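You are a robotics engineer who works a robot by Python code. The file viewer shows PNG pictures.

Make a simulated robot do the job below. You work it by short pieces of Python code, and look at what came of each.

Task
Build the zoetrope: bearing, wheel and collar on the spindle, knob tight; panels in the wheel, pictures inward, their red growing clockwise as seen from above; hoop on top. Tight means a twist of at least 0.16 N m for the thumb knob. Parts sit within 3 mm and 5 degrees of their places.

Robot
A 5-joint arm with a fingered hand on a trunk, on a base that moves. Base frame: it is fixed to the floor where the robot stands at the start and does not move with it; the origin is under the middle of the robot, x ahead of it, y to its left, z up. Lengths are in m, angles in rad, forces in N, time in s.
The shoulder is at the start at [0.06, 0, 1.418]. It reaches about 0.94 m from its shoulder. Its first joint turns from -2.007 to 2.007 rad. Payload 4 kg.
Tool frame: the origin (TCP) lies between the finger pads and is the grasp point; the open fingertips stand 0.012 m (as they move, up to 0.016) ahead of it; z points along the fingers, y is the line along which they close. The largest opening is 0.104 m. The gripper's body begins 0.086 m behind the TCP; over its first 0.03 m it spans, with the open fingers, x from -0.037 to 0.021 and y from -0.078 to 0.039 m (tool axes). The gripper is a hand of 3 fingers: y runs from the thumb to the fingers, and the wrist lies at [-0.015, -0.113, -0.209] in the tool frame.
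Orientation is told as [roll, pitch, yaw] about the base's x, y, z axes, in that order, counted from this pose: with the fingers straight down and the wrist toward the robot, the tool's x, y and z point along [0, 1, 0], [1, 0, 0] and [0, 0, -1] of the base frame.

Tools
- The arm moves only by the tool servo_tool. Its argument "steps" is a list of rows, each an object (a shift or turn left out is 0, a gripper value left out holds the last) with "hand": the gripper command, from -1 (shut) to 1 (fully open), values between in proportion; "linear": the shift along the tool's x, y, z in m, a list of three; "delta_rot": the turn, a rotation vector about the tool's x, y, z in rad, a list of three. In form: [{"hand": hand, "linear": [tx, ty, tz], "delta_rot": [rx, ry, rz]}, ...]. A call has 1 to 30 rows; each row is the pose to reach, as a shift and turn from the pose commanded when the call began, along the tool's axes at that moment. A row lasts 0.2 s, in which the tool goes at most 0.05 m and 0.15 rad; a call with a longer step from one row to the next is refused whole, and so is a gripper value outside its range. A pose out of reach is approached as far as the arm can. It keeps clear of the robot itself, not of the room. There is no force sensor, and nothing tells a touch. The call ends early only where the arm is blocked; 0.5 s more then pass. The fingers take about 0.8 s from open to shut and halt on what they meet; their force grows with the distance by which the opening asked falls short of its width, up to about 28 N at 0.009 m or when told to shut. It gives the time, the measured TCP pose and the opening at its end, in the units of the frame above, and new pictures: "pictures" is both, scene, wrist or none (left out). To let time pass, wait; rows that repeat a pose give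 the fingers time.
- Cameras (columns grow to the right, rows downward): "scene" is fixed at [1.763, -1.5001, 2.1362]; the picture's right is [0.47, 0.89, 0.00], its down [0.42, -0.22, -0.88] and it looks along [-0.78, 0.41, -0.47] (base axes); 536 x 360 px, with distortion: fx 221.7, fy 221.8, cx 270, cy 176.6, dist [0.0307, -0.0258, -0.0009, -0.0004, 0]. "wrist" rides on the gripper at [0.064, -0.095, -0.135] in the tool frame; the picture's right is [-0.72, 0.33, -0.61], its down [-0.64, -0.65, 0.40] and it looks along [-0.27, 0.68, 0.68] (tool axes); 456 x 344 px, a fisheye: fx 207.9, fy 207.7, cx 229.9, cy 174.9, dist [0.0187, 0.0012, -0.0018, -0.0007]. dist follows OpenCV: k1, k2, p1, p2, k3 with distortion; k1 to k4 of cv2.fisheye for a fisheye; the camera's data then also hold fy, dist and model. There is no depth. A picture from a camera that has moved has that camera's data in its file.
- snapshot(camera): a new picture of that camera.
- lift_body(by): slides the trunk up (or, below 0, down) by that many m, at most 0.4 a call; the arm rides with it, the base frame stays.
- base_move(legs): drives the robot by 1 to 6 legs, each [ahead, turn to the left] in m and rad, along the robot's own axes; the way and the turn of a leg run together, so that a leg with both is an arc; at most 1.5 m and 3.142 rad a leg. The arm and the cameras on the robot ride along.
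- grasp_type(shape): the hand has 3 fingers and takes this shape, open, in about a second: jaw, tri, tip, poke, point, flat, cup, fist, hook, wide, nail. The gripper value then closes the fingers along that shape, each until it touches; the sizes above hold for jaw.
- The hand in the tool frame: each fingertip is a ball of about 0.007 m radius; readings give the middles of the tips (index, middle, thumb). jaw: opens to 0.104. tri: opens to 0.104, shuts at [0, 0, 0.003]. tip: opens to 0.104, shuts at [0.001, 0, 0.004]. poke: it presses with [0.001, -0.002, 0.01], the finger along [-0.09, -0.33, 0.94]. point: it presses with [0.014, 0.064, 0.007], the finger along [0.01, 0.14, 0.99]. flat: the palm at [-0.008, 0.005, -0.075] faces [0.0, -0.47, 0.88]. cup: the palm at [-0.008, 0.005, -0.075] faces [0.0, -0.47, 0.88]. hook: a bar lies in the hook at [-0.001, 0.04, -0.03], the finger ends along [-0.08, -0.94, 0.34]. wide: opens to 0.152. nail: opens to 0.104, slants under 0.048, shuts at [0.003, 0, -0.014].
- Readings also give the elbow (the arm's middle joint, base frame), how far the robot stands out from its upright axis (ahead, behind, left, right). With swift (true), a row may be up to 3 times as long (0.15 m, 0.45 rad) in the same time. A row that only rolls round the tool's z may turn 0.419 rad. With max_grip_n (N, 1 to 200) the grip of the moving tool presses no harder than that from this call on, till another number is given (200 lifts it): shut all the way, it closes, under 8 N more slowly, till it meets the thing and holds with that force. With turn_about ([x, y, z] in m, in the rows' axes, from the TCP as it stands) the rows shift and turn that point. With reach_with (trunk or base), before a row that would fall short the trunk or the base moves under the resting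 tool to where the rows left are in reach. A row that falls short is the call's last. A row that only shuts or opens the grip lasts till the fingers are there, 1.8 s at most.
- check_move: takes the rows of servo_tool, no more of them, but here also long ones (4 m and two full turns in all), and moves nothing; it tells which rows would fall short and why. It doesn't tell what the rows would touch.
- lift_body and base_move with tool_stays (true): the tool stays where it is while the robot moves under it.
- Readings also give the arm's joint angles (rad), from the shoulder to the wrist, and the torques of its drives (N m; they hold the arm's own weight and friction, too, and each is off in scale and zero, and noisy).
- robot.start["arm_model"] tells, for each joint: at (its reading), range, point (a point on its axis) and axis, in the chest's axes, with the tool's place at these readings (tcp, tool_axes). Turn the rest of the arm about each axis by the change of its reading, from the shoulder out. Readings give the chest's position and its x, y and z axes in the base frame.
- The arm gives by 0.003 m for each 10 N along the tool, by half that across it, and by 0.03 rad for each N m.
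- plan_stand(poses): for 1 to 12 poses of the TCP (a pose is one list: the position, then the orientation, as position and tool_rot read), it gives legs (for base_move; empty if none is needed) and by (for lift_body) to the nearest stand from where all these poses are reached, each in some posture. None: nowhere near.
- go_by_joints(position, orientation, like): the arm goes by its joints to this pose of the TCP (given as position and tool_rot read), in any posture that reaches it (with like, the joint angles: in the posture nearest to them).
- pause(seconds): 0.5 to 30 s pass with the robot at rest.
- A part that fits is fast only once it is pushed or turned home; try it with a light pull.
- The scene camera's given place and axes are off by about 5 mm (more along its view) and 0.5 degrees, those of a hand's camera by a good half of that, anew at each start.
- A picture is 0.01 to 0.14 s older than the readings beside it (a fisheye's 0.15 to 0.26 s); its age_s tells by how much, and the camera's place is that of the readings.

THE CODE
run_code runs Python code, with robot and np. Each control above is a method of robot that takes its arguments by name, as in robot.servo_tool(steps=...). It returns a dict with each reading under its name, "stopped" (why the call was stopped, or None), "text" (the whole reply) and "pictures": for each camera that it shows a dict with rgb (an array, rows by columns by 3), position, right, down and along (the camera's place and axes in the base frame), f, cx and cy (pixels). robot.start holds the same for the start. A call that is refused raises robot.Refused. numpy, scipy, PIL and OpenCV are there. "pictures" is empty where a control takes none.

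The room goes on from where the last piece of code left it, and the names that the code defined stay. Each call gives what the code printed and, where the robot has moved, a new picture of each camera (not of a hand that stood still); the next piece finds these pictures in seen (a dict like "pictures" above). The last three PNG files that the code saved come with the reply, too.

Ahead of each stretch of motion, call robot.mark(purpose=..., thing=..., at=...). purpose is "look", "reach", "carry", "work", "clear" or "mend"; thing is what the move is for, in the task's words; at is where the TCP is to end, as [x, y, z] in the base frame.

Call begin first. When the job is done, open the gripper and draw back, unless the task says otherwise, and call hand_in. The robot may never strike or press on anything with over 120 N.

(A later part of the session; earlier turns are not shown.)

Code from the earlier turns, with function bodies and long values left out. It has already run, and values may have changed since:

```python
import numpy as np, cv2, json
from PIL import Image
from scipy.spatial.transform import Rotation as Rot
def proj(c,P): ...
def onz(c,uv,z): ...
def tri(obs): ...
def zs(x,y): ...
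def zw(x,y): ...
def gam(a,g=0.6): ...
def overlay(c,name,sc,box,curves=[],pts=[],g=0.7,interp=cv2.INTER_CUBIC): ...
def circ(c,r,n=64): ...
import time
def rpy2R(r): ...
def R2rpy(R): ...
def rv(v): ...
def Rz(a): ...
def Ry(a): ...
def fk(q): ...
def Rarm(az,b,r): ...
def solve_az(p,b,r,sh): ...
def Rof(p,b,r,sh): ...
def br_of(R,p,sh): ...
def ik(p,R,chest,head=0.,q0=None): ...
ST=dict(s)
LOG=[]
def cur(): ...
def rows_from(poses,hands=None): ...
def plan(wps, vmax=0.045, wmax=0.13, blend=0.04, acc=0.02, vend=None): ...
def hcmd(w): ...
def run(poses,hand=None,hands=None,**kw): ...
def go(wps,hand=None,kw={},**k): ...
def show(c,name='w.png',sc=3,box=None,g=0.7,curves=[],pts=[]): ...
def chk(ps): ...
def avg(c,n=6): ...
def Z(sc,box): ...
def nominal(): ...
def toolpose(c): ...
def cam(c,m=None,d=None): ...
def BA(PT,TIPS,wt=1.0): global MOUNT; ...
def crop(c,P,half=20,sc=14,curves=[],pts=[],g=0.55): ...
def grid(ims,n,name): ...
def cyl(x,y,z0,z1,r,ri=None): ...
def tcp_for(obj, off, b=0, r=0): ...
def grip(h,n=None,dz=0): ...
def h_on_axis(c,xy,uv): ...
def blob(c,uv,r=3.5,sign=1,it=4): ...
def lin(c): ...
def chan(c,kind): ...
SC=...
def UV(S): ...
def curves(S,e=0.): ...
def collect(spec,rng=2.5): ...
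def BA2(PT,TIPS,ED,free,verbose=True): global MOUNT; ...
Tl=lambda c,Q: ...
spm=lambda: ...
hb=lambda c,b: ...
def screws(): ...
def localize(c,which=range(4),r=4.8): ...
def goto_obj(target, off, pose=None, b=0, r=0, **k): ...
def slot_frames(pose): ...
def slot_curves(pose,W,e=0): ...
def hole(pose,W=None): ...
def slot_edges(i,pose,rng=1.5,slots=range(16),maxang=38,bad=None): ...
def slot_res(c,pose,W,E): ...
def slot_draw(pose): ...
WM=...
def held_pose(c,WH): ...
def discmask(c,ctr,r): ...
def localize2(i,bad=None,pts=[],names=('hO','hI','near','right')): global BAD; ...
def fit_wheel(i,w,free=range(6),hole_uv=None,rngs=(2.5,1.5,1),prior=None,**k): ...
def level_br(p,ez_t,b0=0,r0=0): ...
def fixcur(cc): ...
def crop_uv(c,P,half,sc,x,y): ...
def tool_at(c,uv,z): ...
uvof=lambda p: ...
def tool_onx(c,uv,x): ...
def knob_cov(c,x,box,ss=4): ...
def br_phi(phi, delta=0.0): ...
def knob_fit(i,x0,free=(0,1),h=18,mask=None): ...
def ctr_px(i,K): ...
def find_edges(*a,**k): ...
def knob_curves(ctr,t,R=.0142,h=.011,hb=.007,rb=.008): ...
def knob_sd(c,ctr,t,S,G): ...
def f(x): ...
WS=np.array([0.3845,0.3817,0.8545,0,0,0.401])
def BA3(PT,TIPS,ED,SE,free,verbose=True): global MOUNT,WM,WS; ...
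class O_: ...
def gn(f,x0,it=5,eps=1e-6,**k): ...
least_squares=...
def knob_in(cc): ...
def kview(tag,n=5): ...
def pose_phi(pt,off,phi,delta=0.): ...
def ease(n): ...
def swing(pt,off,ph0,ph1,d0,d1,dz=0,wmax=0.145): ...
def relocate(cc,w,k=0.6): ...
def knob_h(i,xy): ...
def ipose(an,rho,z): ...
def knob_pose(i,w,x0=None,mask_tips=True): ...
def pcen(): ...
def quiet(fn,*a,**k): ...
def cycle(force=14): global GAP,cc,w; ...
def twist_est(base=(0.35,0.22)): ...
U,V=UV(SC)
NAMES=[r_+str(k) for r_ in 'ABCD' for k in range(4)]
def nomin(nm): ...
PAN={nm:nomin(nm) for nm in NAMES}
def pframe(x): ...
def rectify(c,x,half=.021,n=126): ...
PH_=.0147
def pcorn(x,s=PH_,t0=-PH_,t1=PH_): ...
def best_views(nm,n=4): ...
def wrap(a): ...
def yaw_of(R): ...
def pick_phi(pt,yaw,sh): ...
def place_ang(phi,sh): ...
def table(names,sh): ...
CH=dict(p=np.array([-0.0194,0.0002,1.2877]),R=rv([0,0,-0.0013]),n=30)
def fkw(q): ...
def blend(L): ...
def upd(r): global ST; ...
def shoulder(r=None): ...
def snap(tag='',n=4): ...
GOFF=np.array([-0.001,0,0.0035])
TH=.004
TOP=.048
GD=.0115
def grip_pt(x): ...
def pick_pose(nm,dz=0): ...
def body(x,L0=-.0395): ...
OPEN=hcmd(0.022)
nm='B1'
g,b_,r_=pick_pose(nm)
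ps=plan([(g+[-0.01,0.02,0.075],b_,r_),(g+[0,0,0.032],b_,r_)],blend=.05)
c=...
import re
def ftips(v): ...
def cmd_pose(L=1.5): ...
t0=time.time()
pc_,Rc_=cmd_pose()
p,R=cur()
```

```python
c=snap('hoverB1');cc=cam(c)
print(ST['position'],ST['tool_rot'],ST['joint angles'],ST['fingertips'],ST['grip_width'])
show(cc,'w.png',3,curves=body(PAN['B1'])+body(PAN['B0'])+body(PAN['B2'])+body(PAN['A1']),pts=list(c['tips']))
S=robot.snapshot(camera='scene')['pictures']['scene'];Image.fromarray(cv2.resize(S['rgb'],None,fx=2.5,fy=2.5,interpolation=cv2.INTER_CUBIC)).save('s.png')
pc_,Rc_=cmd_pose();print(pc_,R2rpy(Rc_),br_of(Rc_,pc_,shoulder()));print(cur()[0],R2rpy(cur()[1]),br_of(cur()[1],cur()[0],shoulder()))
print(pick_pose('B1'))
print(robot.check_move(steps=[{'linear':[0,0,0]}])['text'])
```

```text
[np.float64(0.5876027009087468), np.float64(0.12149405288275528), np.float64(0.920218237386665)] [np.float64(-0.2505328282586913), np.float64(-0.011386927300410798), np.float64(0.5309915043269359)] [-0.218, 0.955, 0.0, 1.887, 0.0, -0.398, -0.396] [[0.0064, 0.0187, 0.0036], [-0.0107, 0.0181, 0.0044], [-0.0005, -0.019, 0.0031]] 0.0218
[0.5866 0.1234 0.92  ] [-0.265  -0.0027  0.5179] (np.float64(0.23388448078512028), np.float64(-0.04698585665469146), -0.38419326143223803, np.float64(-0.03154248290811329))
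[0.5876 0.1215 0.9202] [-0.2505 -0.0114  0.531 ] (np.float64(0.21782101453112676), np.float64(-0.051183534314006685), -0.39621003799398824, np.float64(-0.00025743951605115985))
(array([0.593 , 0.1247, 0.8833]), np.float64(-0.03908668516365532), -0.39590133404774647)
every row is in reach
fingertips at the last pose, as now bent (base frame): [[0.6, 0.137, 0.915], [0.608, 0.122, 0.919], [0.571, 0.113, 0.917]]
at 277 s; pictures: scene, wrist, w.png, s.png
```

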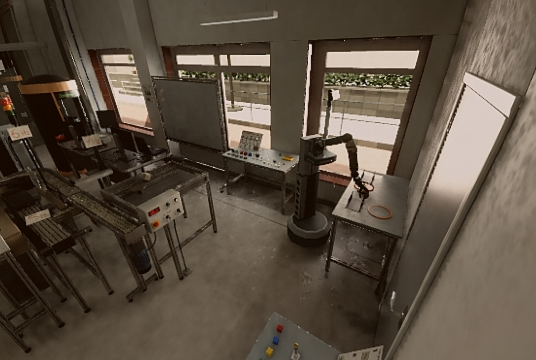

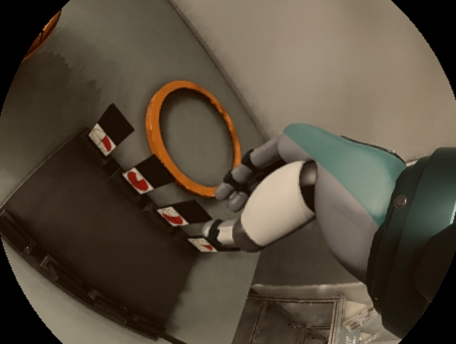

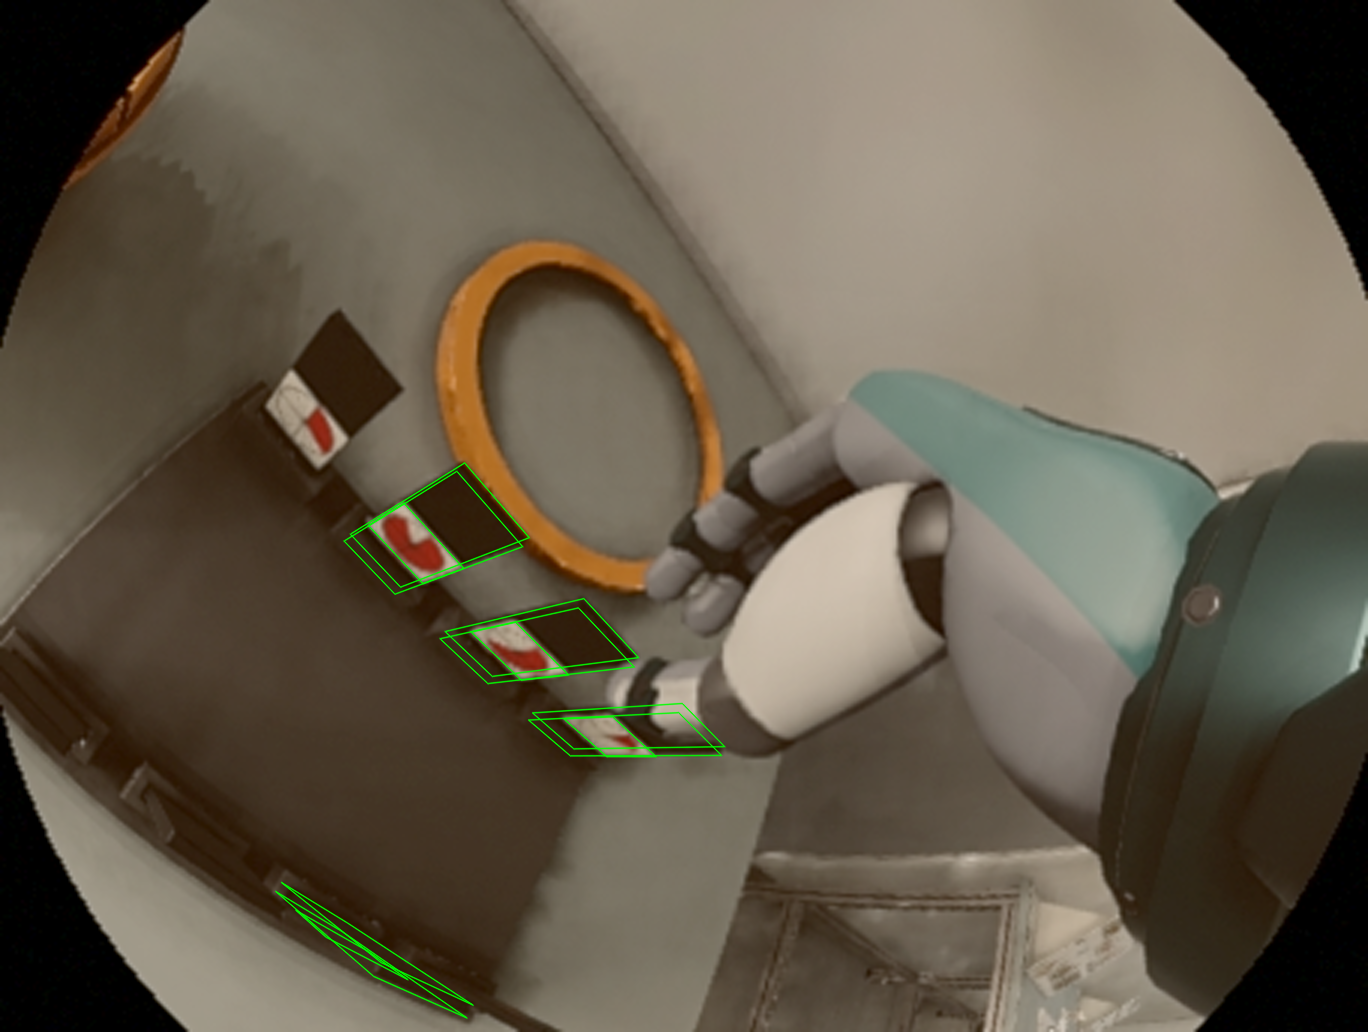

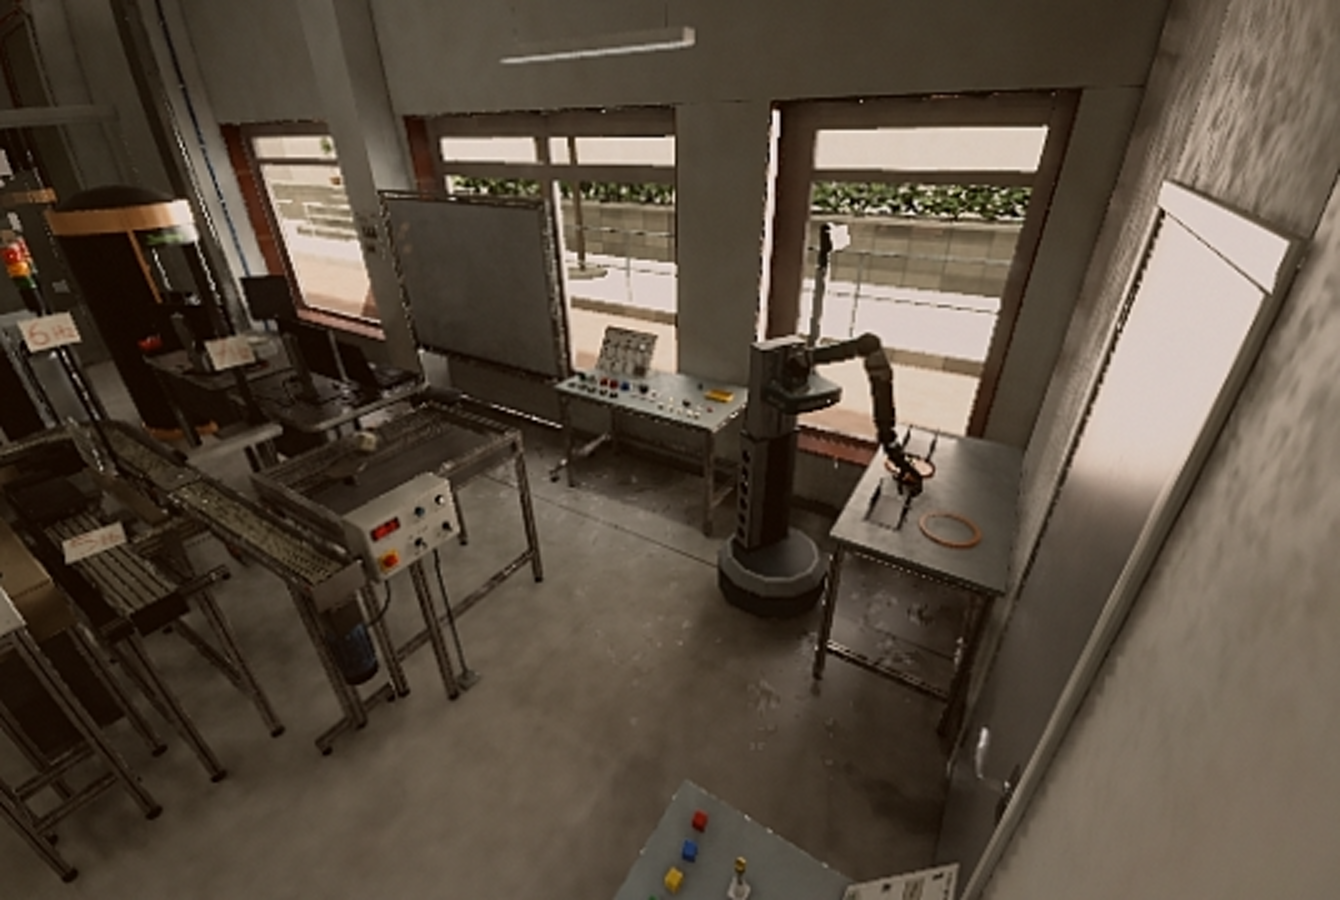

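```python
PM=dict(w=.0147,th=.004,top=.048,bot=-.0395,sq=.0147,bias=0.)
def p_segs(x,c,m=None):
    m=m or PM;M=pframe(x);o=M.T@(c['position']-x[:3]);w,th,tp,bt,sq=m['w'],m['th'],m['top'],m['bot'],m['sq']
    yl=th if o[0]<-w else 0; yr=th if o[0]>w else 0
    if o[1]>th: yl,yr=th-yl,th-yr
    L=lambda a,b,n:np.linspace(a,b,n)
    Sg={'st':(L([-w*.75,0,sq],[w*.75,0,sq],9),[0,0,1],-1),'sb':(L([-w*.75,0,-sq],[w*.75,0,-sq],9),[0,0,-1],-1),
        'sl':(L([-sq,0,-sq*.7],[-sq,0,sq*.7],8),[-1,0,0],-1),'sr':(L([sq,0,-sq*.7],[sq,0,sq*.7],8),[1,0,0],-1),
        'ul':(L([-w,yl,sq+.005],[-w,yl,tp-.003],12),[-1,0,0],1),'ur':(L([w,yr,sq+.005],[w,yr,tp-.003],12),[1,0,0],1),
        'tp':(L([-w*.75,th,tp],[w*.75,th,tp],9),[0,0,1],1),
        'll':(L([-w,yl,bt+.004],[-w,yl,-sq-.005],6),[-1,0,0],1),'lr':(L([w,yr,bt+.004],[w,yr,-sq-.005],6),[1,0,0],1),
        'bt':(L([-w*.7,0,bt],[w*.7,0,bt],7),[0,0,-1],1)}
    return {k:(x[:3]+v[0]@M.T,M@np.array(v[1])*.001,v[2]) for k,v in Sg.items()}
def handmask(c):
    m=np.zeros((344,456),np.uint8);cc=cam(c)
    for t in c['tips']:
        for s_ in np.linspace(0,1,6):
            q=t+s_*np.array([0,np.sign(t[1])*.02,-.035]);u=proj(cc,Tl(cc,q));d=np.linalg.norm(Tl(cc,q)[0]-cc['position'])
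            cv2.circle(m,(int(round(u[0])),int(round(u[1]))),int((.0095+.003*s_)/d*208+1),1,-1)
    return m>0
def p_edges(i,x,rng,segs,bad=None):
    c=cam(LOG[i]);Sg=p_segs(x,c);bad=handmask(LOG[i]) if bad is None else bad
    E={k:find_edges(i,Sg[k][0],Sg[k][0]+Sg[k][1],'red' if k[0]=='s' else 'lum',Sg[k][2],rng,.35,bad) for k in segs}
    return {k:e for k,e in E.items() if len(e)>=2}
def p_res(c,x,E,m=None):
    Sg=p_segs(x,c,m);m=m or PM
    return {k:((proj(c,Sg[k][0][e[:,0].astype(int)])-e[:,1:3])*e[:,3:5]).sum(1)+m['bias']*Sg[k][2] for k,e in E.items()}
def fit_panel(i,x0,sig,segs=('st','sb','sl','sr','ul','ur','tp'),rngs=(3,1.5,1),extra=None,verbose=True):
    c=cam(LOG[i]);x=np.array(x0,float)
    for rng in rngs:
        E=p_edges(i,x,rng,segs)
        def f(y):
            r=[v/.25*min(1,np.sqrt(4/len(v))) for v in p_res(c,y,E).values()]+[(y-x0)/sig]
            if extra: r.append(extra(y))
            return np.concatenate(r)
        o=gn(f,x,3);x=o.x
    if verbose: print('panel d',np.round((x-x0)[:3]*1e3,1),np.round((x-x0)[3:],3),{k:(len(v),round(v.mean(),2)) for k,v in p_res(c,x,E).items()})
    return x,E
i=c['i'];ims=[]
for nm in ['B1','B2','B3']:
    x,E=fit_panel(i,PAN[nm],np.array([.003,.003,.0005,.02,.01,.01]))
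    ims.append(crop(cc,x[:3]+[0,0,.012],36,9,curves=body(x)))
grid(ims,3,'w.png')
```

```text
panel d [-0.7  0.9  0.5] [ 0.004 -0.007  0.01 ] {'st': (9, np.float64(0.1)), 'sb': (9, np.float64(-0.01)), 'sl': (8, np.float64(0.08)), 'sr': (8, np.float64(0.18)), 'ul': (12, np.float64(-0.18)), 'ur': (8, np.float64(-0.2)), 'tp': (9, np.float64(-0.14))}
panel d [-0.8  0.3  0.8] [-0.001 -0.006  0.001] {'st': (9, np.float64(0.21)), 'sb': (9, np.float64(0.06)), 'sl': (8, np.float64(0.23)), 'sr': (8, np.float64(0.29)), 'ul': (12, np.float64(-0.22)), 'ur': (12, np.float64(-0.26)), 'tp': (9, np.float64(-0.17))}
panel d [-0.2  0.1  0.7] [0.002 0.005 0.002] {'st': (9, np.float64(0.37)), 'sb': (9, np.float64(0.13)), 'sl': (8, np.float64(0.23)), 'sr': (8, np.float64(0.28)), 'ul': (12, np.float64(-0.27)), 'ur': (12, np.float64(-0.29)), 'tp': (9, np.float64(-0.16))}
at 277 s; pictures: w.png
```

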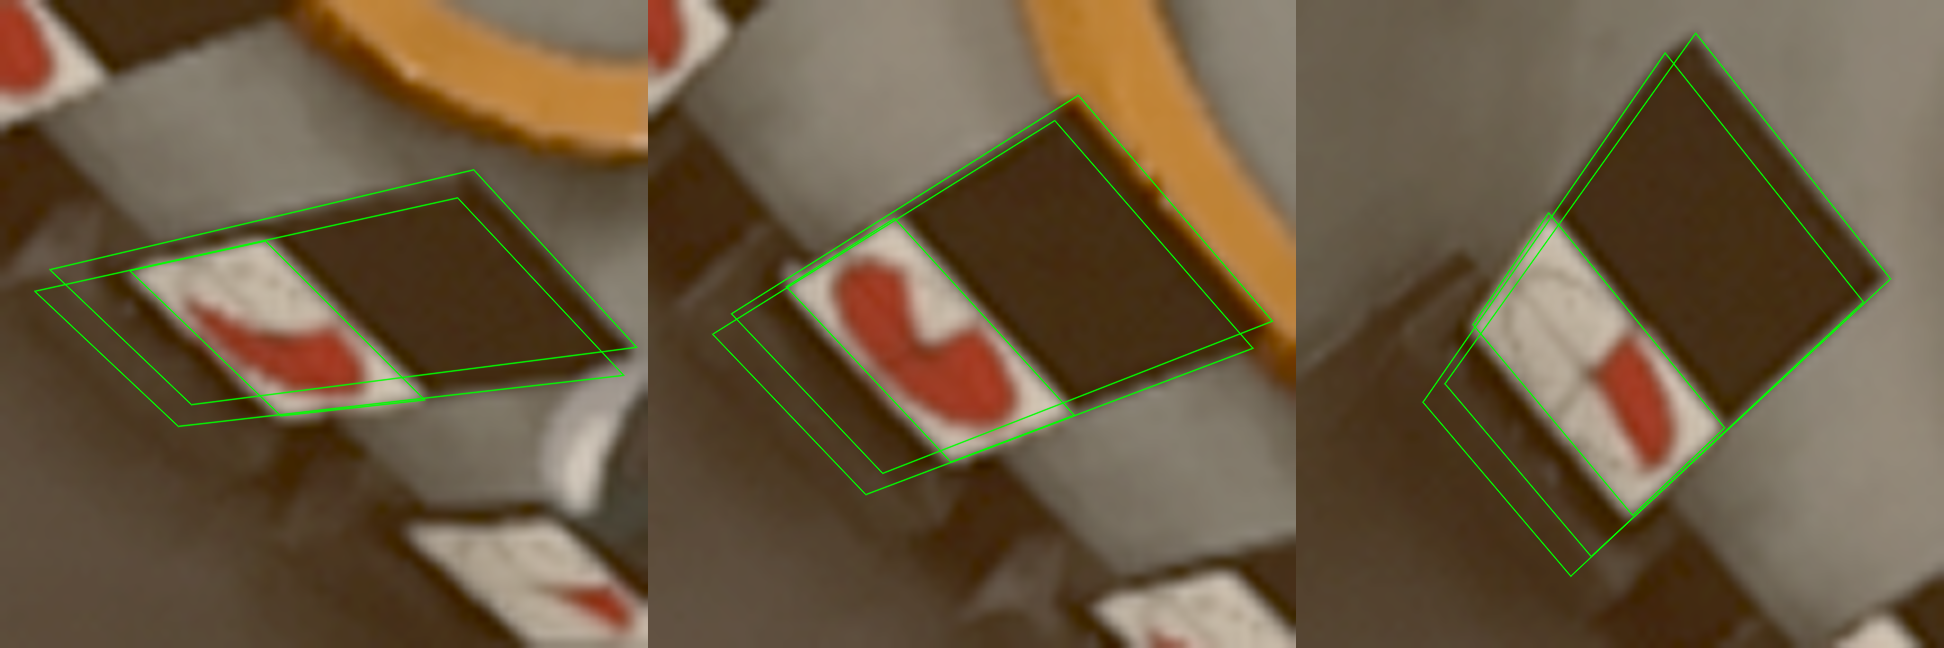

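```python
PM['bias']=.2
CMD=[pc_.copy(),Rc_.copy()]
def rows_from(poses,hands=None):
    p0,Rr=CMD; rows=[]
    for i,(p,R) in enumerate(poses):
        d={'linear':[float(x) for x in Rr.T@(p-p0)],'delta_rot':[float(x) for x in Rot.from_matrix(Rr.T@R).as_rotvec()]}
        if hands is not None and hands[i] is not None: d['hand']=float(hands[i])
        rows.append(d)
    return rows
def run(poses,hand=None,hands=None,**kw):
    if hands is None: hands=[hand]*len(poses)
    while poses:
        r=upd(robot.servo_tool(steps=rows_from(poses[:30],hands[:30]),**kw));last=poses[:30][-1]
        if r.get('stopped'):
            print(r['text']);CMD[:]=cmd_pose();break
        CMD[:]=[np.array(last[0]),np.array(last[1])];poses=poses[30:];hands=hands[30:]
    p,R=cur();print('at',np.round(p,4),'err mm',np.round((p-last[0])*1e3,1),'rot err',np.round(Rot.from_matrix(R@last[1].T).as_rotvec(),3),'grip',ST['grip_width'],'t',ST['clock'])
    return r
def plan(wps,vmax=0.045,wmax=0.13,blend=0.04,acc=0.02,vend=None,start=None,v0=0.):
    sh=shoulder();p0,Rr=start or CMD;az,b0,r0,_=br_of(Rr,p0,sh)
    X=[np.r_[p0,b0,r0]]+[np.r_[w[0],w[1],w[2]] for w in wps]
    ln=lambda d:max(np.linalg.norm(d[:3]),np.linalg.norm(d[3:])*0.3,1e-6)
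    D=[X[0]];bl=np.broadcast_to(blend,len(X)-2) if len(X)>2 else []
    for i in range(1,len(X)):
        if i<len(X)-1:
            a,bb=X[i]-X[i-1],X[i+1]-X[i]; A=X[i]-a*min(1 if i==1 else .5,bl[i-1]/ln(a)); B=X[i]+bb*min(1 if i==len(X)-2 else .5,bl[i-1]/ln(bb))
            D+=list(np.linspace(D[-1],A,20)[1:]); D+=[(1-t)**2*A+2*t*(1-t)*X[i]+t*t*B for t in np.linspace(0,1,16)[1:]]
        else: D+=list(np.linspace(D[-1],X[i],20)[1:])
    D=np.array(D); Rs=[Rof(d[:3],d[3],d[4],sh) for d in D]
    ds=[max(np.linalg.norm(D[i+1,:3]-D[i,:3]),Rot.from_matrix(Rs[i].T@Rs[i+1]).magnitude()*vmax/wmax)+1e-9 for i in range(len(D)-1)]
    S=np.r_[0,np.cumsum(ds)];L=S[-1]
    for n in range(1,200):
        v=np.array([min(vmax,v0+acc*(k+0.75),(vend or acc*0.6)+acc*(n-1-k)*0.8) for k in range(n)])
        if v.sum()>=L: break
    ss=np.cumsum(v)*L/v.sum()
    dl=Rot.from_matrix(Rs[0].T@Rr).as_rotvec(); out=[]
    for t in ss:
        d=np.array([np.interp(t,S,D[:,k]) for k in range(5)])
        out.append((d[:3],Rof(d[:3],d[3],d[4],sh)@rv(dl*max(0,1-2*t/L))))
    return out
xB,E=fit_panel(i,PAN['B1'],np.array([.003,.003,.0005,.02,.01,.01]))
g,b_,r_=pick_pose('B1');g=g+.6*(xB-PAN['B1'])[:3]*[1,1,0]
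ps=plan([(g+[0,0,.022],b_,r_),(g,b_,r_)],vmax=.02,acc=.01,blend=.008,vend=.004)
print(np.round([p for p,R in ps],4));print(chk(ps))
robot.mark(purpose='reach',thing='panel 10',at=[float(x) for x in g])
run(ps,max_grip_n=8);c=snap('atB1');cc=cam(c)
x,E=fit_panel(c['i'],PAN['B1'],np.array([.003,.003,.0005,.02,.01,.01]))
def ptool(cc,x): return np.round(cc['R'].T@(grip_pt(x)-cc['p'])*1e3,1),np.round(Rot.from_matrix(cc['R'].T@pframe(x)@np.diag([-1,1,-1])).as_rotvec(),3)
print(ptool(cc,x));show(cc,'w.png',6,(130,150,330,290),curves=body(x))
```

```text
panel d [-0.7  0.9  0.2] [ 0.002 -0.009  0.013] {'st': (9, np.float64(-0.15)), 'sb': (9, np.float64(-0.14)), 'sl': (8, np.float64(-0.06)), 'sr': (8, np.float64(-0.05)), 'ul': (12, np.float64(0.03)), 'ur': (8, np.float64(-0.01)), 'tp': (9, np.float64(0.0))}
[[0.5892 0.1242 0.9136]
 [0.5926 0.1253 0.898 ]
 [0.5926 0.1253 0.8869]
 [0.5926 0.1253 0.8833]]
True
at [0.5925 0.1245 0.8825] err mm [-0.1 -0.8 -0.7] rot err [ 0.     0.001 -0.002] grip 0.0218 t 277.8
panel d [-1.9  0.3  0.2] [ 0.002 -0.007  0.006] {'st': (6, np.float64(-0.06)), 'sb': (9, np.float64(-0.08)), 'sl': (8, np.float64(-0.01)), 'sr': (4, np.float64(-0.03)), 'ul': (9, np.float64(0.08)), 'tp': (2, np.float64(-0.07))}
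(array([-0.2, -0.9,  2.4]), array([ 0.005,  0.251, -0.001]))
at 278 s; pictures: scene, wrist, w.png
```

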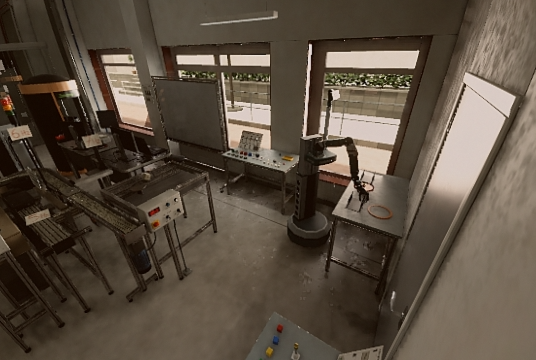

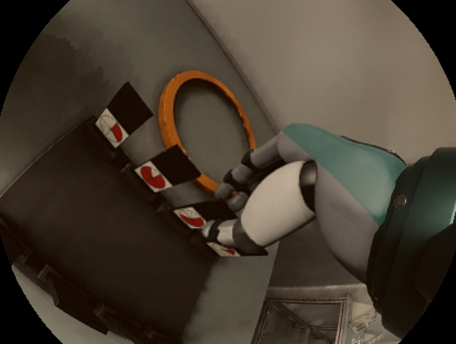

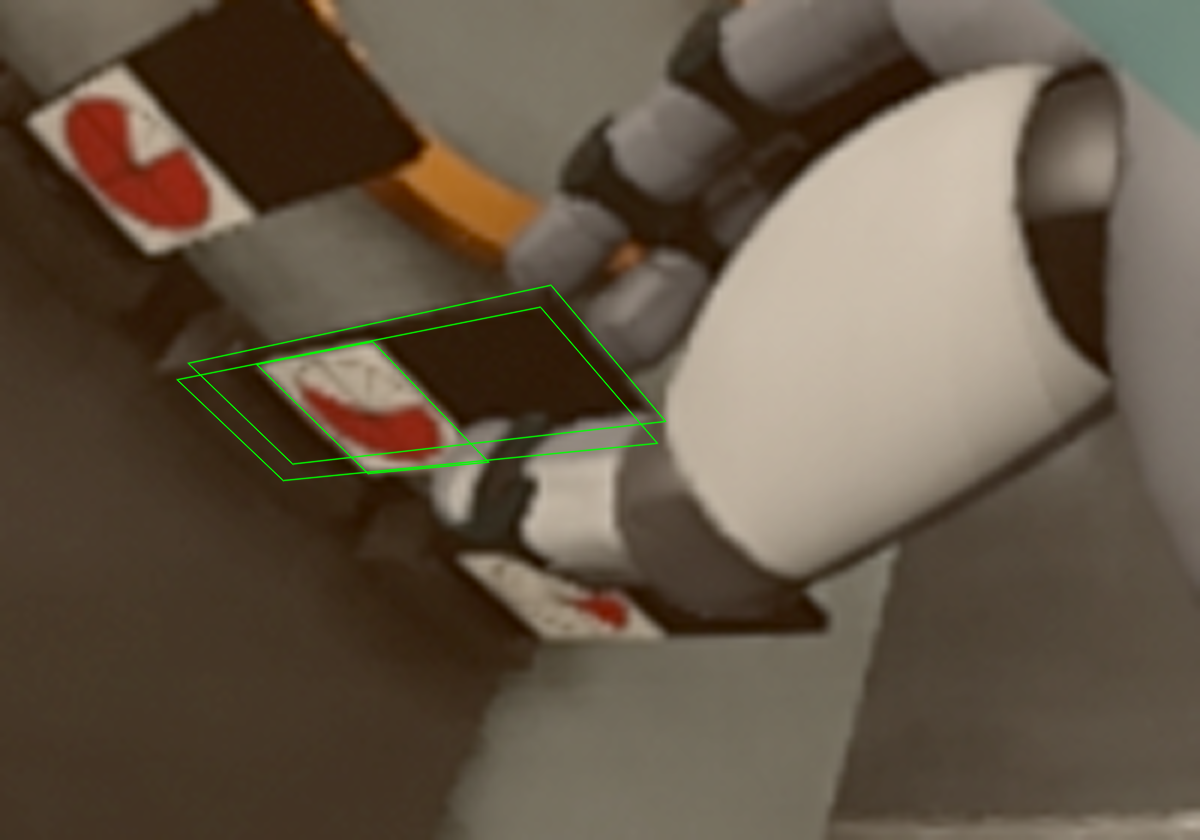

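```python
grip(-1,8);c=snap('gripB1');cc=cam(c)
xg,E=fit_panel(c['i'],x,np.array([.002,.002,.0005,.04,.03,.02]))
print(ptool(cc,xg),ST['grip_width'],ST['fingertips']);show(cc,'w.png',6,(130,150,330,290),curves=body(xg))
```

```text
grip 0.0 [[0.0059, 0.0041, 0.0036], [-0.0107, 0.0057, 0.0026], [-0.0001, -0.0101, 0.0029]] [np.float64(0.593618830573731), np.float64(0.125374886574115), np.float64(0.8839876203708052)] t 279.1
panel d [ 0.3 -0.3  0. ] [-0.     0.034  0.002] {'st': (7, np.float64(-0.0)), 'sb': (9, np.float64(0.02)), 'sl': (8, np.float64(-0.0)), 'sr': (8, np.float64(-0.03)), 'ul': (6, np.float64(-0.0))}
(array([-0.6, -3.3,  3.8]), array([-0.026,  0.255,  0.004])) 0.0 [[0.0059, 0.0041, 0.0036], [-0.0107, 0.0057, 0.0026], [-0.0001, -0.0101, 0.0029]]
at 279 s; pictures: scene, wrist, w.png
```

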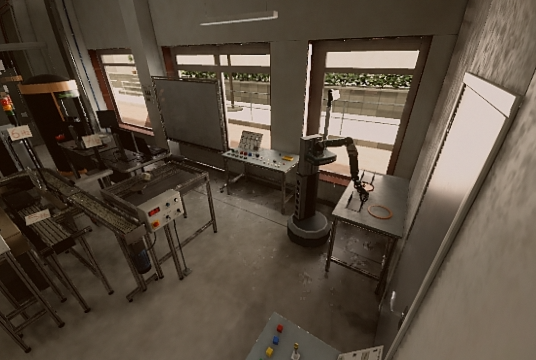

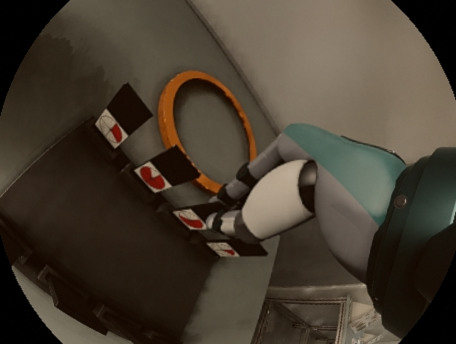

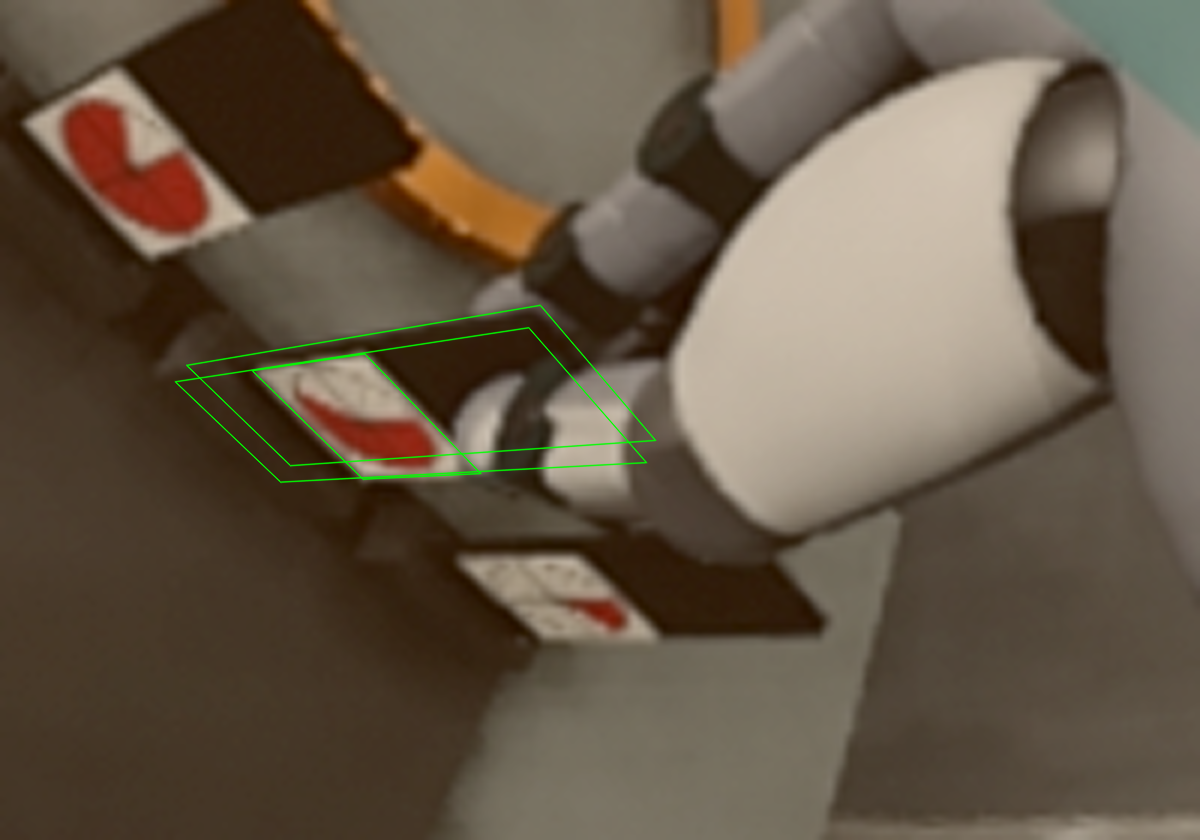

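```python
def slot_pt(ang,z,w=None): w=WS if w is None else w;return np.r_[w[:2]+WM['Rs']*np.array([np.cos(ang),np.sin(ang)]),z]
a0=WS[5]+2*np.pi/8
robot.mark(purpose='carry',thing='panel 10',at=[float(v) for v in slot_pt(a0,.936)])
p0=CMD[0].copy();_,b0,r0,_=br_of(CMD[1],p0,shoulder())
run(plan([(p0+[0,0,.10],b0,r0)],vmax=.03,acc=.01,vend=.012))
c=snap('liftB1');cc=cam(c)
def to_tool(cc,x): return cc['R'].T@(x[:3]-cc['p']),cc['R'].T@pframe(x)
def x_of(p,M):
    e=Rot.from_matrix(M@np.array([[0,-1,0],[1,0,0],[0,0,1.]])).as_euler('ZYX')  # first guess
    o=least_squares(lambda y:Rot.from_matrix(pframe(np.r_[p,y])@M.T).as_rotvec(),[np.arctan2(M[1,1],M[0,1]),0,0]);return np.r_[p,o.x]
def from_tool(p,R,T): return x_of(p+R@T[0],R@T[1])
T=to_tool(cam(LOG[c['i']-1]),xg);x0=from_tool(cc['p'],cc['R'],T)
def pinch_con(c,zg=None):
    cc=cam(c);tp=c['tips'];yc=(tp[2,1]+.68*tp[0,1]+.32*tp[1,1])/2
    def f(x):
        q=cc['R'].T@(grip_pt(x)-cc['p']);return np.array([(q[1]-yc)/.0007])
    return f
xl,E=fit_panel(c['i'],x0,np.array([.003,.003,.003,.05,.08,.08]),segs=('st','sb','sl','sr','ul','ll','lr','bt'),rngs=(4,2,1))
print(ptool(cc,xl),ST['grip_width'],ST['fingertips']);show(cc,'w.png',6,(130,150,330,290),curves=body(xl));show(cc,'w2.png',6,(130,150,330,290))
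```

```text
at [0.5921 0.1251 0.9827] err mm [-0.5 -0.2 -0.6] rot err [ 0.     0.001 -0.002] grip 0.0026 t 280.7
panel d [-1.4  1.6  1.9] [-0.023 -0.005 -0.014] {'st': (8, np.float64(-0.07)), 'sb': (2, np.float64(-1.08)), 'sl': (8, np.float64(0.14)), 'sr': (8, np.float64(-0.33)), 'ul': (3, np.float64(-0.44)), 'll': (5, np.float64(0.33)), 'lr': (5, np.float64(0.45)), 'bt': (7, np.float64(0.06))}
(array([ 1.5, -3.6,  1.3]), array([-0.019,  0.241,  0.026])) 0.0026 [[0.0061, 0.0061, 0.0037], [-0.0114, 0.0067, 0.0045], [0.0, -0.009, 0.0022]]
at 281 s; pictures: scene, wrist, w.png, w2.png
```

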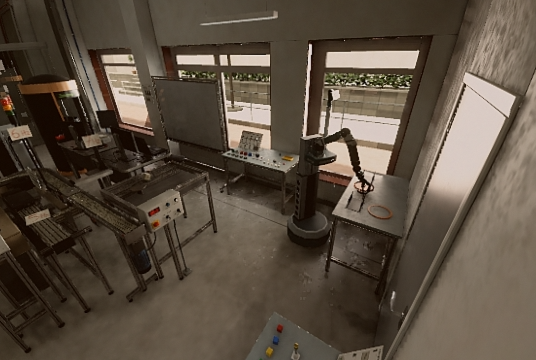

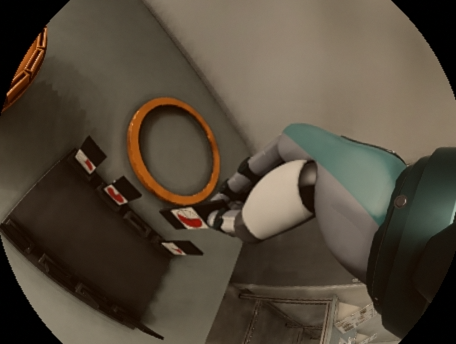

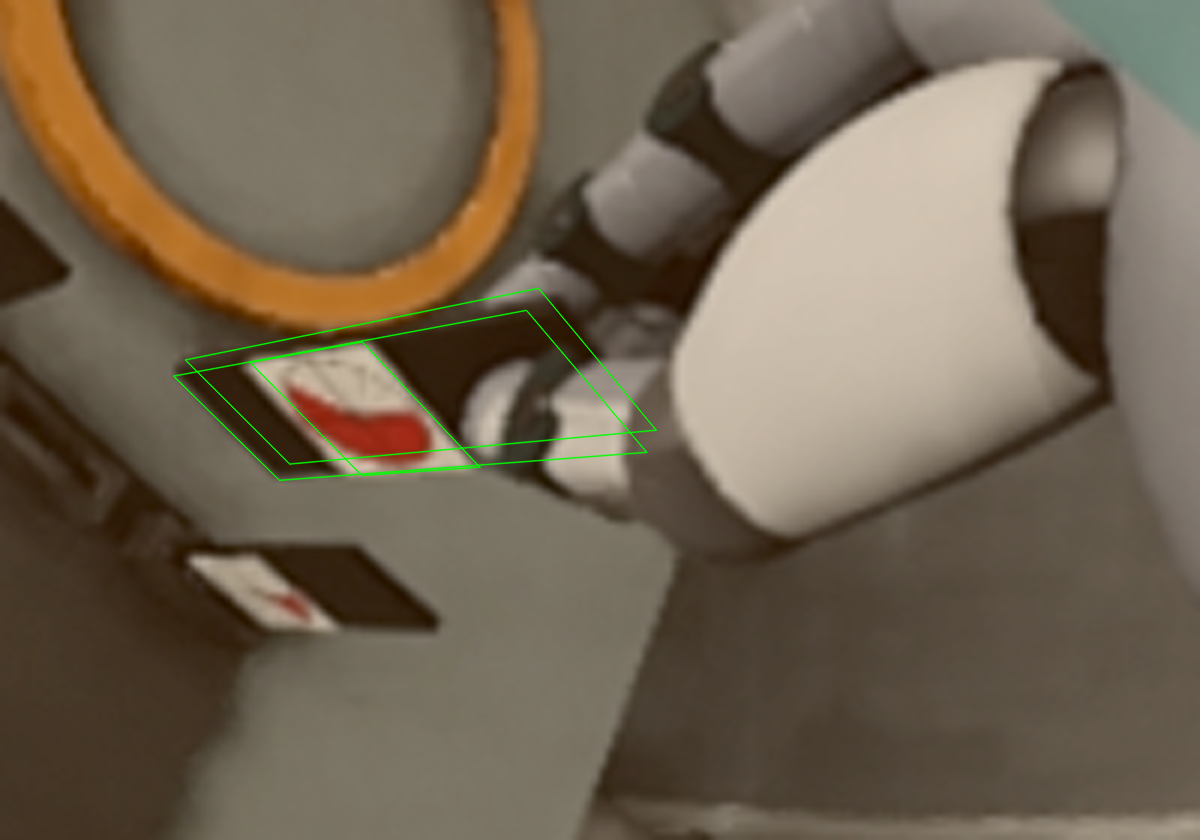

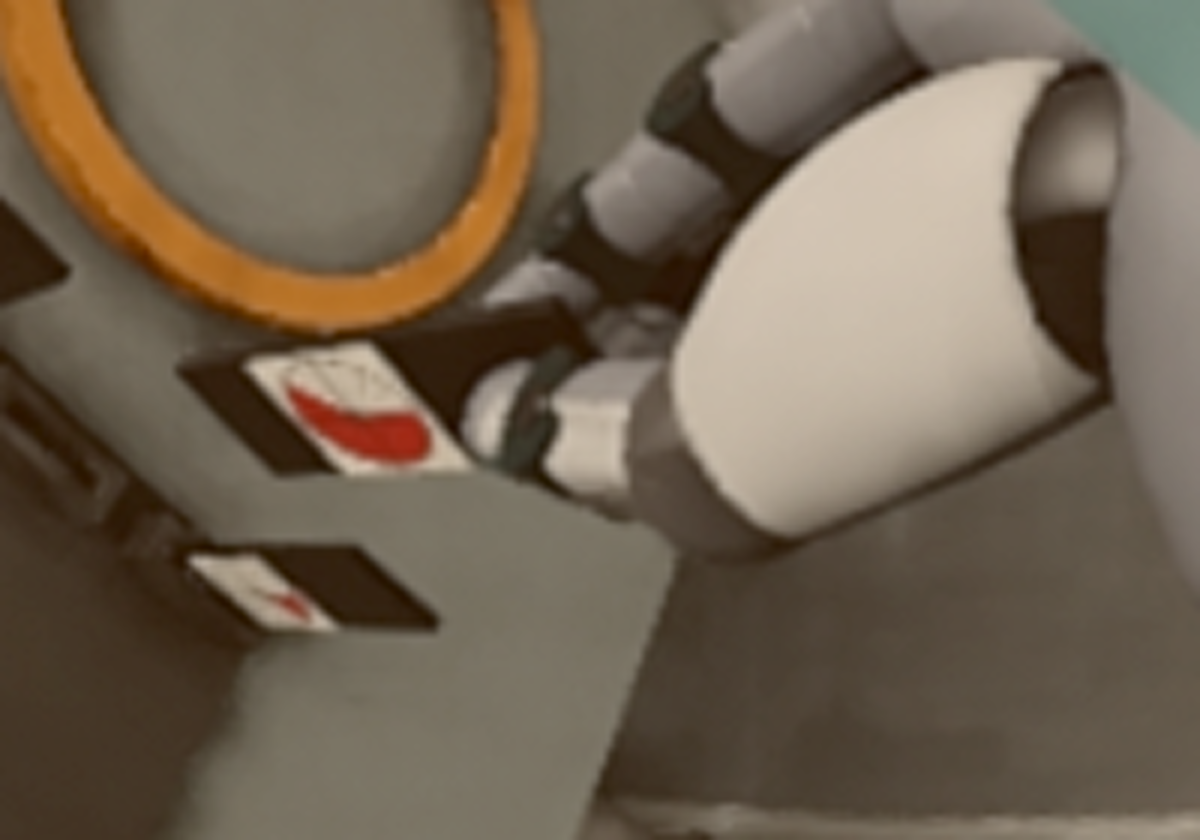

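```python
i=c['i']
xs,E=fit_panel(i,x0,np.array([.003,.003,.002,.05,.1,.1]),segs=('st','sb','sl','sr'),rngs=(3,2,1),extra=pinch_con(c))
print(ptool(cc,xs))
E=p_edges(i,xs,3,('st','sb','sl','sr','ul','ll','lr','bt','tp'));print({k:(len(v),np.round(v,1)) for k,v in p_res(cc,xs,E).items()})
show(cc,'w.png',12,(150,185,250,245),curves=body(xs),g=.5);show(cc,'w2.png',12,(150,185,250,245),g=.45)
```

```text
panel d [-1.3  1.4  0.5] [-0.025 -0.069  0.056] {'st': (8, np.float64(-0.03)), 'sb': (9, np.float64(-0.01)), 'sl': (8, np.float64(-0.03)), 'sr': (8, np.float64(-0.04))}
(array([-0.9, -1.3,  3.6]), array([0.045, 0.311, 0.022]))
{'st': (8, array([ 0.2, -0.1, -0. ,  0.2, -0.3, -0.4,  0. ,  0.2])), 'sb': (9, array([ 0.1,  0.1, -0.1, -0.2, -0.2, -0.2,  0. ,  0.1,  0.2])), 'sl': (8, array([-0. , -0.1, -0. ,  0.2, -0.4, -0.1,  0.1,  0.1])), 'sr': (8, array([ 0.3,  0. , -0.4, -0.5, -0.1,  0.1,  0.2,  0. ])), 'ul': (4, array([-0.9, -1.4, -1.8, -2.3])), 'll': (6, array([0.8, 0.1, 0.6, 1.3, 0. , 0.3])), 'lr': (6, array([1.6, 0.7, 0.6, 0.6, 0.9, 0.8])), 'bt': (7, array([2.7, 2.7, 2.6, 2.7, 2.6, 2.8, 2.8]))}
at 281 s; pictures: w.png, w2.png
```

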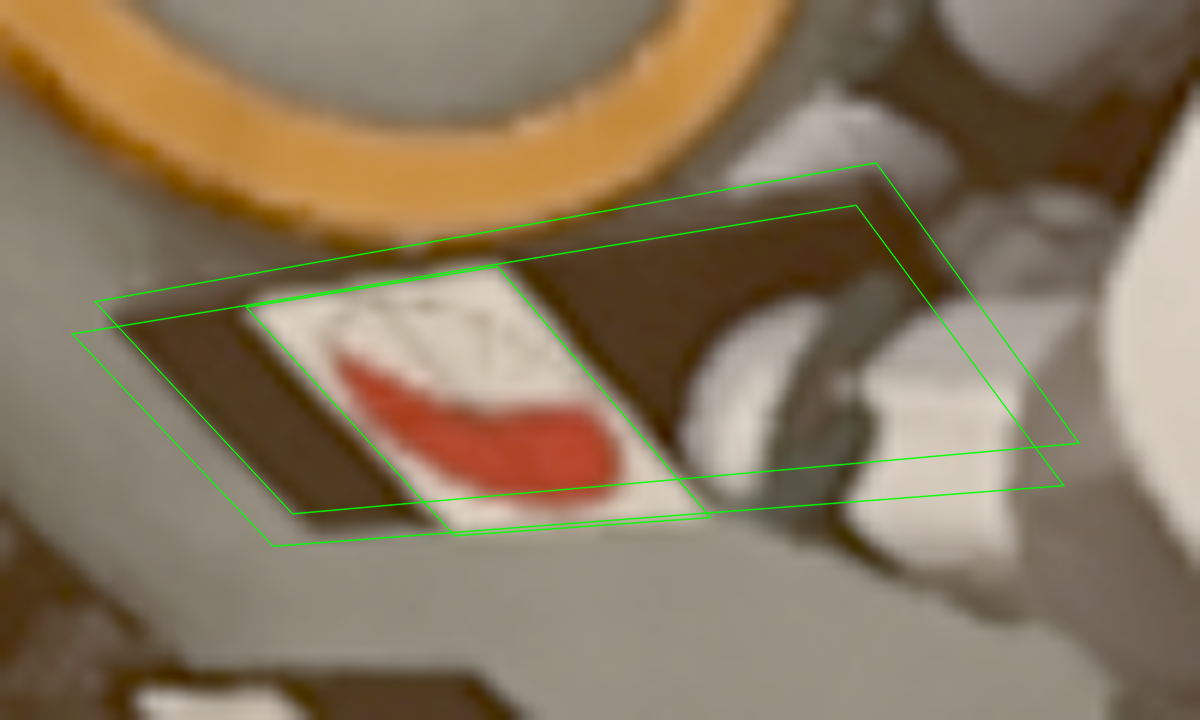

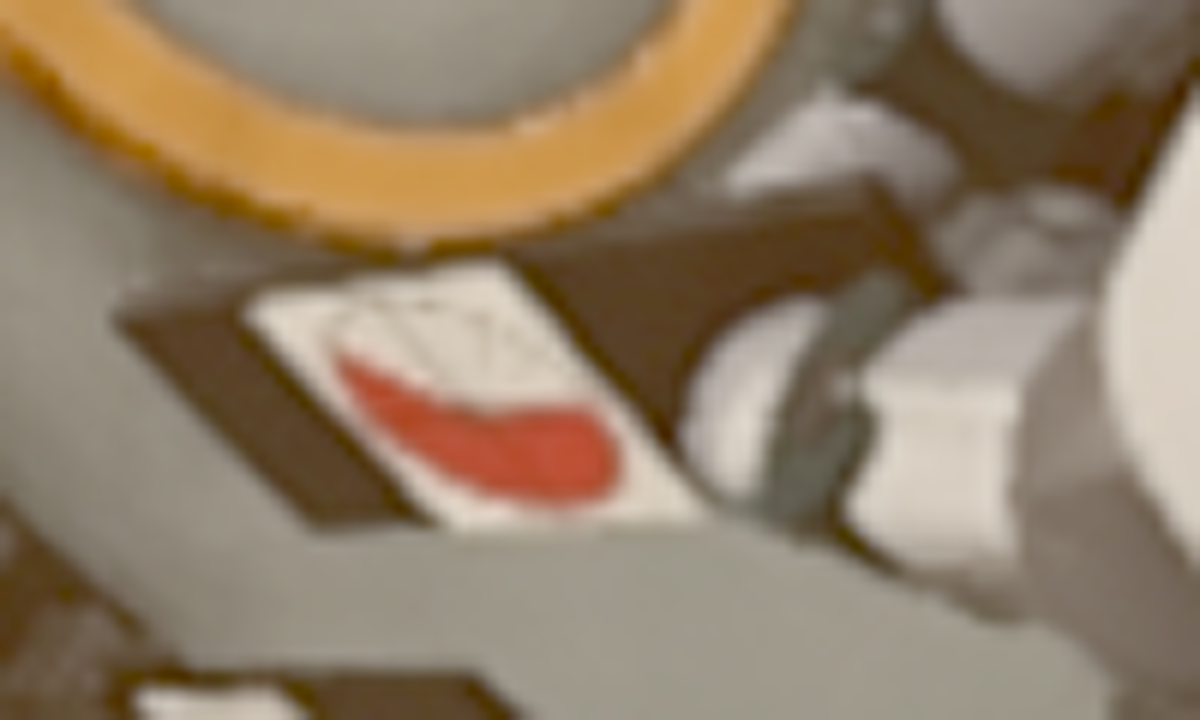

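```python
PM.update(bot=-.0325,th=.003)
ih=c['i'];obs=[]
x_,_=fit_panel(ih,xs,np.array([.003,.003,.002,.05,.1,.1]),segs=('st','sb','sl','sr','lr','bt'),rngs=(2,1.5),extra=pinch_con(c))
obs.append([ih,x_,p_edges(ih,x_,1.5,('st','sb','sl','sr','lr','bt')),None])
for j in (ih-3,ih-2):
  for nm in ('B1','B2','B3'):
    if j==ih-2 and nm=='B1': continue
    x_,E=fit_panel(j,PAN[nm],np.array([.003,.003,.0005,.02,.01,.01]),verbose=False);obs.append([j,x_,E,PAN[nm]])
keys=['w','th','top','bot','sq','bias'];pc=pinch_con(c);cams={o[0]:cam(LOG[o[0]]) for o in obs}
def f(y):
    m=dict(zip(keys,y[:6]));m['bias']*=1e3;r=[]
    for k,o in enumerate(obs):
        x=y[6+6*k:12+6*k];r+=[v/.2*min(1,np.sqrt(4/len(v))) for v in p_res(cams[o[0]],x,o[2],m).values()]
        if o[3] is not None: r.append((x-o[3])/[.0015,.0015,.0005,.02,.012,.012])
        else: r+=[pc(x),(x-x0)/[.003,.003,.001,.03,.1,.1]]
    return np.concatenate(r)
y0=np.r_[[PM[k] for k in keys[:5]],.0002,np.concatenate([o[1] for o in obs])]
o=gn(f,y0,4);C_=np.linalg.inv(o.jac.T@o.jac);print(dict(zip(keys,np.round(o.x[:6]*1e3,2))),np.round(np.sqrt(np.diag(C_))[:12]*1e3,2),o.cost)
xh=o.x[6:12];print(ptool(cc,xh))
```

```text
panel d [-0.6  0.2  0.5] [ 0.017 -0.005  0.033] {'st': (8, np.float64(0.02)), 'sb': (9, np.float64(0.15)), 'sl': (8, np.float64(-0.04)), 'sr': (8, np.float64(-0.24)), 'lr': (6, np.float64(0.16)), 'bt': (7, np.float64(-0.11))}
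{'w': np.float64(15.02), 'th': np.float64(4.37), 'top': np.float64(48.34), 'bot': np.float64(-34.56), 'sq': np.float64(14.33), 'bias': np.float64(-0.12)} [0.08 0.38 0.43 0.58 0.11 0.09 0.55 0.16 0.67 6.31 5.86 9.21] 56.6033140534566
(array([-1.3, -1.3,  4. ]), array([0.037, 0.324, 0.013]))
at 281 s; pictures: none, as the robot has not moved
```

```python
PM=dict(w=.015,th=.004,top=.048,bot=-.034,sqw=.0146,sqh=.0146,d=.0005,bias=0.1,bias2=0.1)
def p_segs(x,c,m=None):
    m=m or PM;M=pframe(x);o=M.T@(c['position']-x[:3]);w,th,tp,bt,sw,sq,d=m['w'],m['th'],m['top'],m['bot'],m['sqw'],m['sqh'],m['d']
    yl=th if o[0]<-.015 else d; yr=th if o[0]>.015 else d
    L=lambda a,b,n:np.linspace(a,b,n)
    Sg={'st':(L([-.011,0,sq],[.011,0,sq],9),[0,0,1],-1),'sb':(L([-.011,0,-sq],[.011,0,-sq],9),[0,0,-1],-1),
        'sl':(L([-sw,0,-.01],[-sw,0,.01],8),[-1,0,0],-1),'sr':(L([sw,0,-.01],[sw,0,.01],8),[1,0,0],-1),
        'ul':(L([-w,yl,.02],[-w,yl,.045],12),[-1,0,0],1),'ur':(L([w,yr,.02],[w,yr,.045],12),[1,0,0],1),
        'tp':(L([-.011,th,tp],[.011,th,tp],9),[0,0,1],1),
        'll':(L([-w,yl,-.03],[-w,yl,-.02],5),[-1,0,0],1),'lr':(L([w,yr,-.03],[w,yr,-.02],5),[1,0,0],1),
        'bt':(L([-.0105,d,bt],[.0105,d,bt],8),[0,0,-1],1)}
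    return {k:(x[:3]+v[0]@M.T,M@np.array(v[1])*.001,v[2]) for k,v in Sg.items()}
def p_res(c,x,E,m=None):
    m=m or PM;Sg=p_segs(x,c,m)
    return {k:((proj(c,Sg[k][0][e[:,0].astype(int)])-e[:,1:3])*e[:,3:5]).sum(1)+(-m['bias'] if k[0]=='s' else m['bias2']) for k,e in E.items()}
def body(x):
    M=pframe(x);f=pcorn(x,PM['w'],PM['bot'],PM['top']);s_=pcorn(x,PM['sqw'],-PM['sqh'],PM['sqh']);cl=lambda a:np.vstack([a,a[:1]])
    return [cl(f)+M[:,1]*PM['d'],cl(f)+M[:,1]*PM['th'],cl(s_)]
obs=[]
for j in range(len(LOG)):
    cj=cam(LOG[j])
    for nm in PAN:
        if nm=='B1' and j>=ih-1: continue
        v=cj['position']-PAN[nm][:3];d_=np.linalg.norm(v);ang=np.degrees(np.arccos(-v@U/d_));u=proj(cj,PAN[nm][:3])
        if d_<.33 and ang<70 and np.hypot(u[0]-230,u[1]-175)<170: obs.append((j,nm,round(d_,2),round(ang)))
print(len(obs),obs)
```

```text
29 [(12, 'D0', np.float64(0.32), 61), (13, 'D0', np.float64(0.3), 58), (19, 'D0', np.float64(0.32), 58), (20, 'D0', np.float64(0.32), 58), (22, 'B0', np.float64(0.17), 61), (23, 'B0', np.float64(0.13), 52), (40, 'D0', np.float64(0.32), 57), (41, 'D0', np.float64(0.33), 64), (60, 'D0', np.float64(0.33), 56), (61, 'D0', np.float64(0.33), 56), (62, 'D0', np.float64(0.31), 63), (63, 'D0', np.float64(0.32), 57), (65, 'B0', np.float64(0.26), 67), (65, 'B1', np.float64(0.24), 64), (65, 'B2', np.float64(0.22), 62), (65, 'B3', np.float64(0.22), 62), (66, 'B0', np.float64(0.26), 67), (66, 'B1', np.float64(0.24), 64), (66, 'B2', np.float64(0.22), 62), (66, 'B3', np.float64(0.22), 62), (67, 'B0', np.float64(0.24), 66), (67, 'B1', np.float64(0.21), 62), (67, 'B2', np.float64(0.19), 59), (67, 'B3', np.float64(0.18), 58), (68, 'B0', np.float64(0.24), 66), (68, 'B2', np.float64(0.19), 59), (68, 'B3', np.float64(0.18), 59), (69, 'B2', np.float64(0.28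), 69), (69, 'B3', np.float64(0.27), 69)]
at 281 s; pictures: none, as the robot has not moved
```

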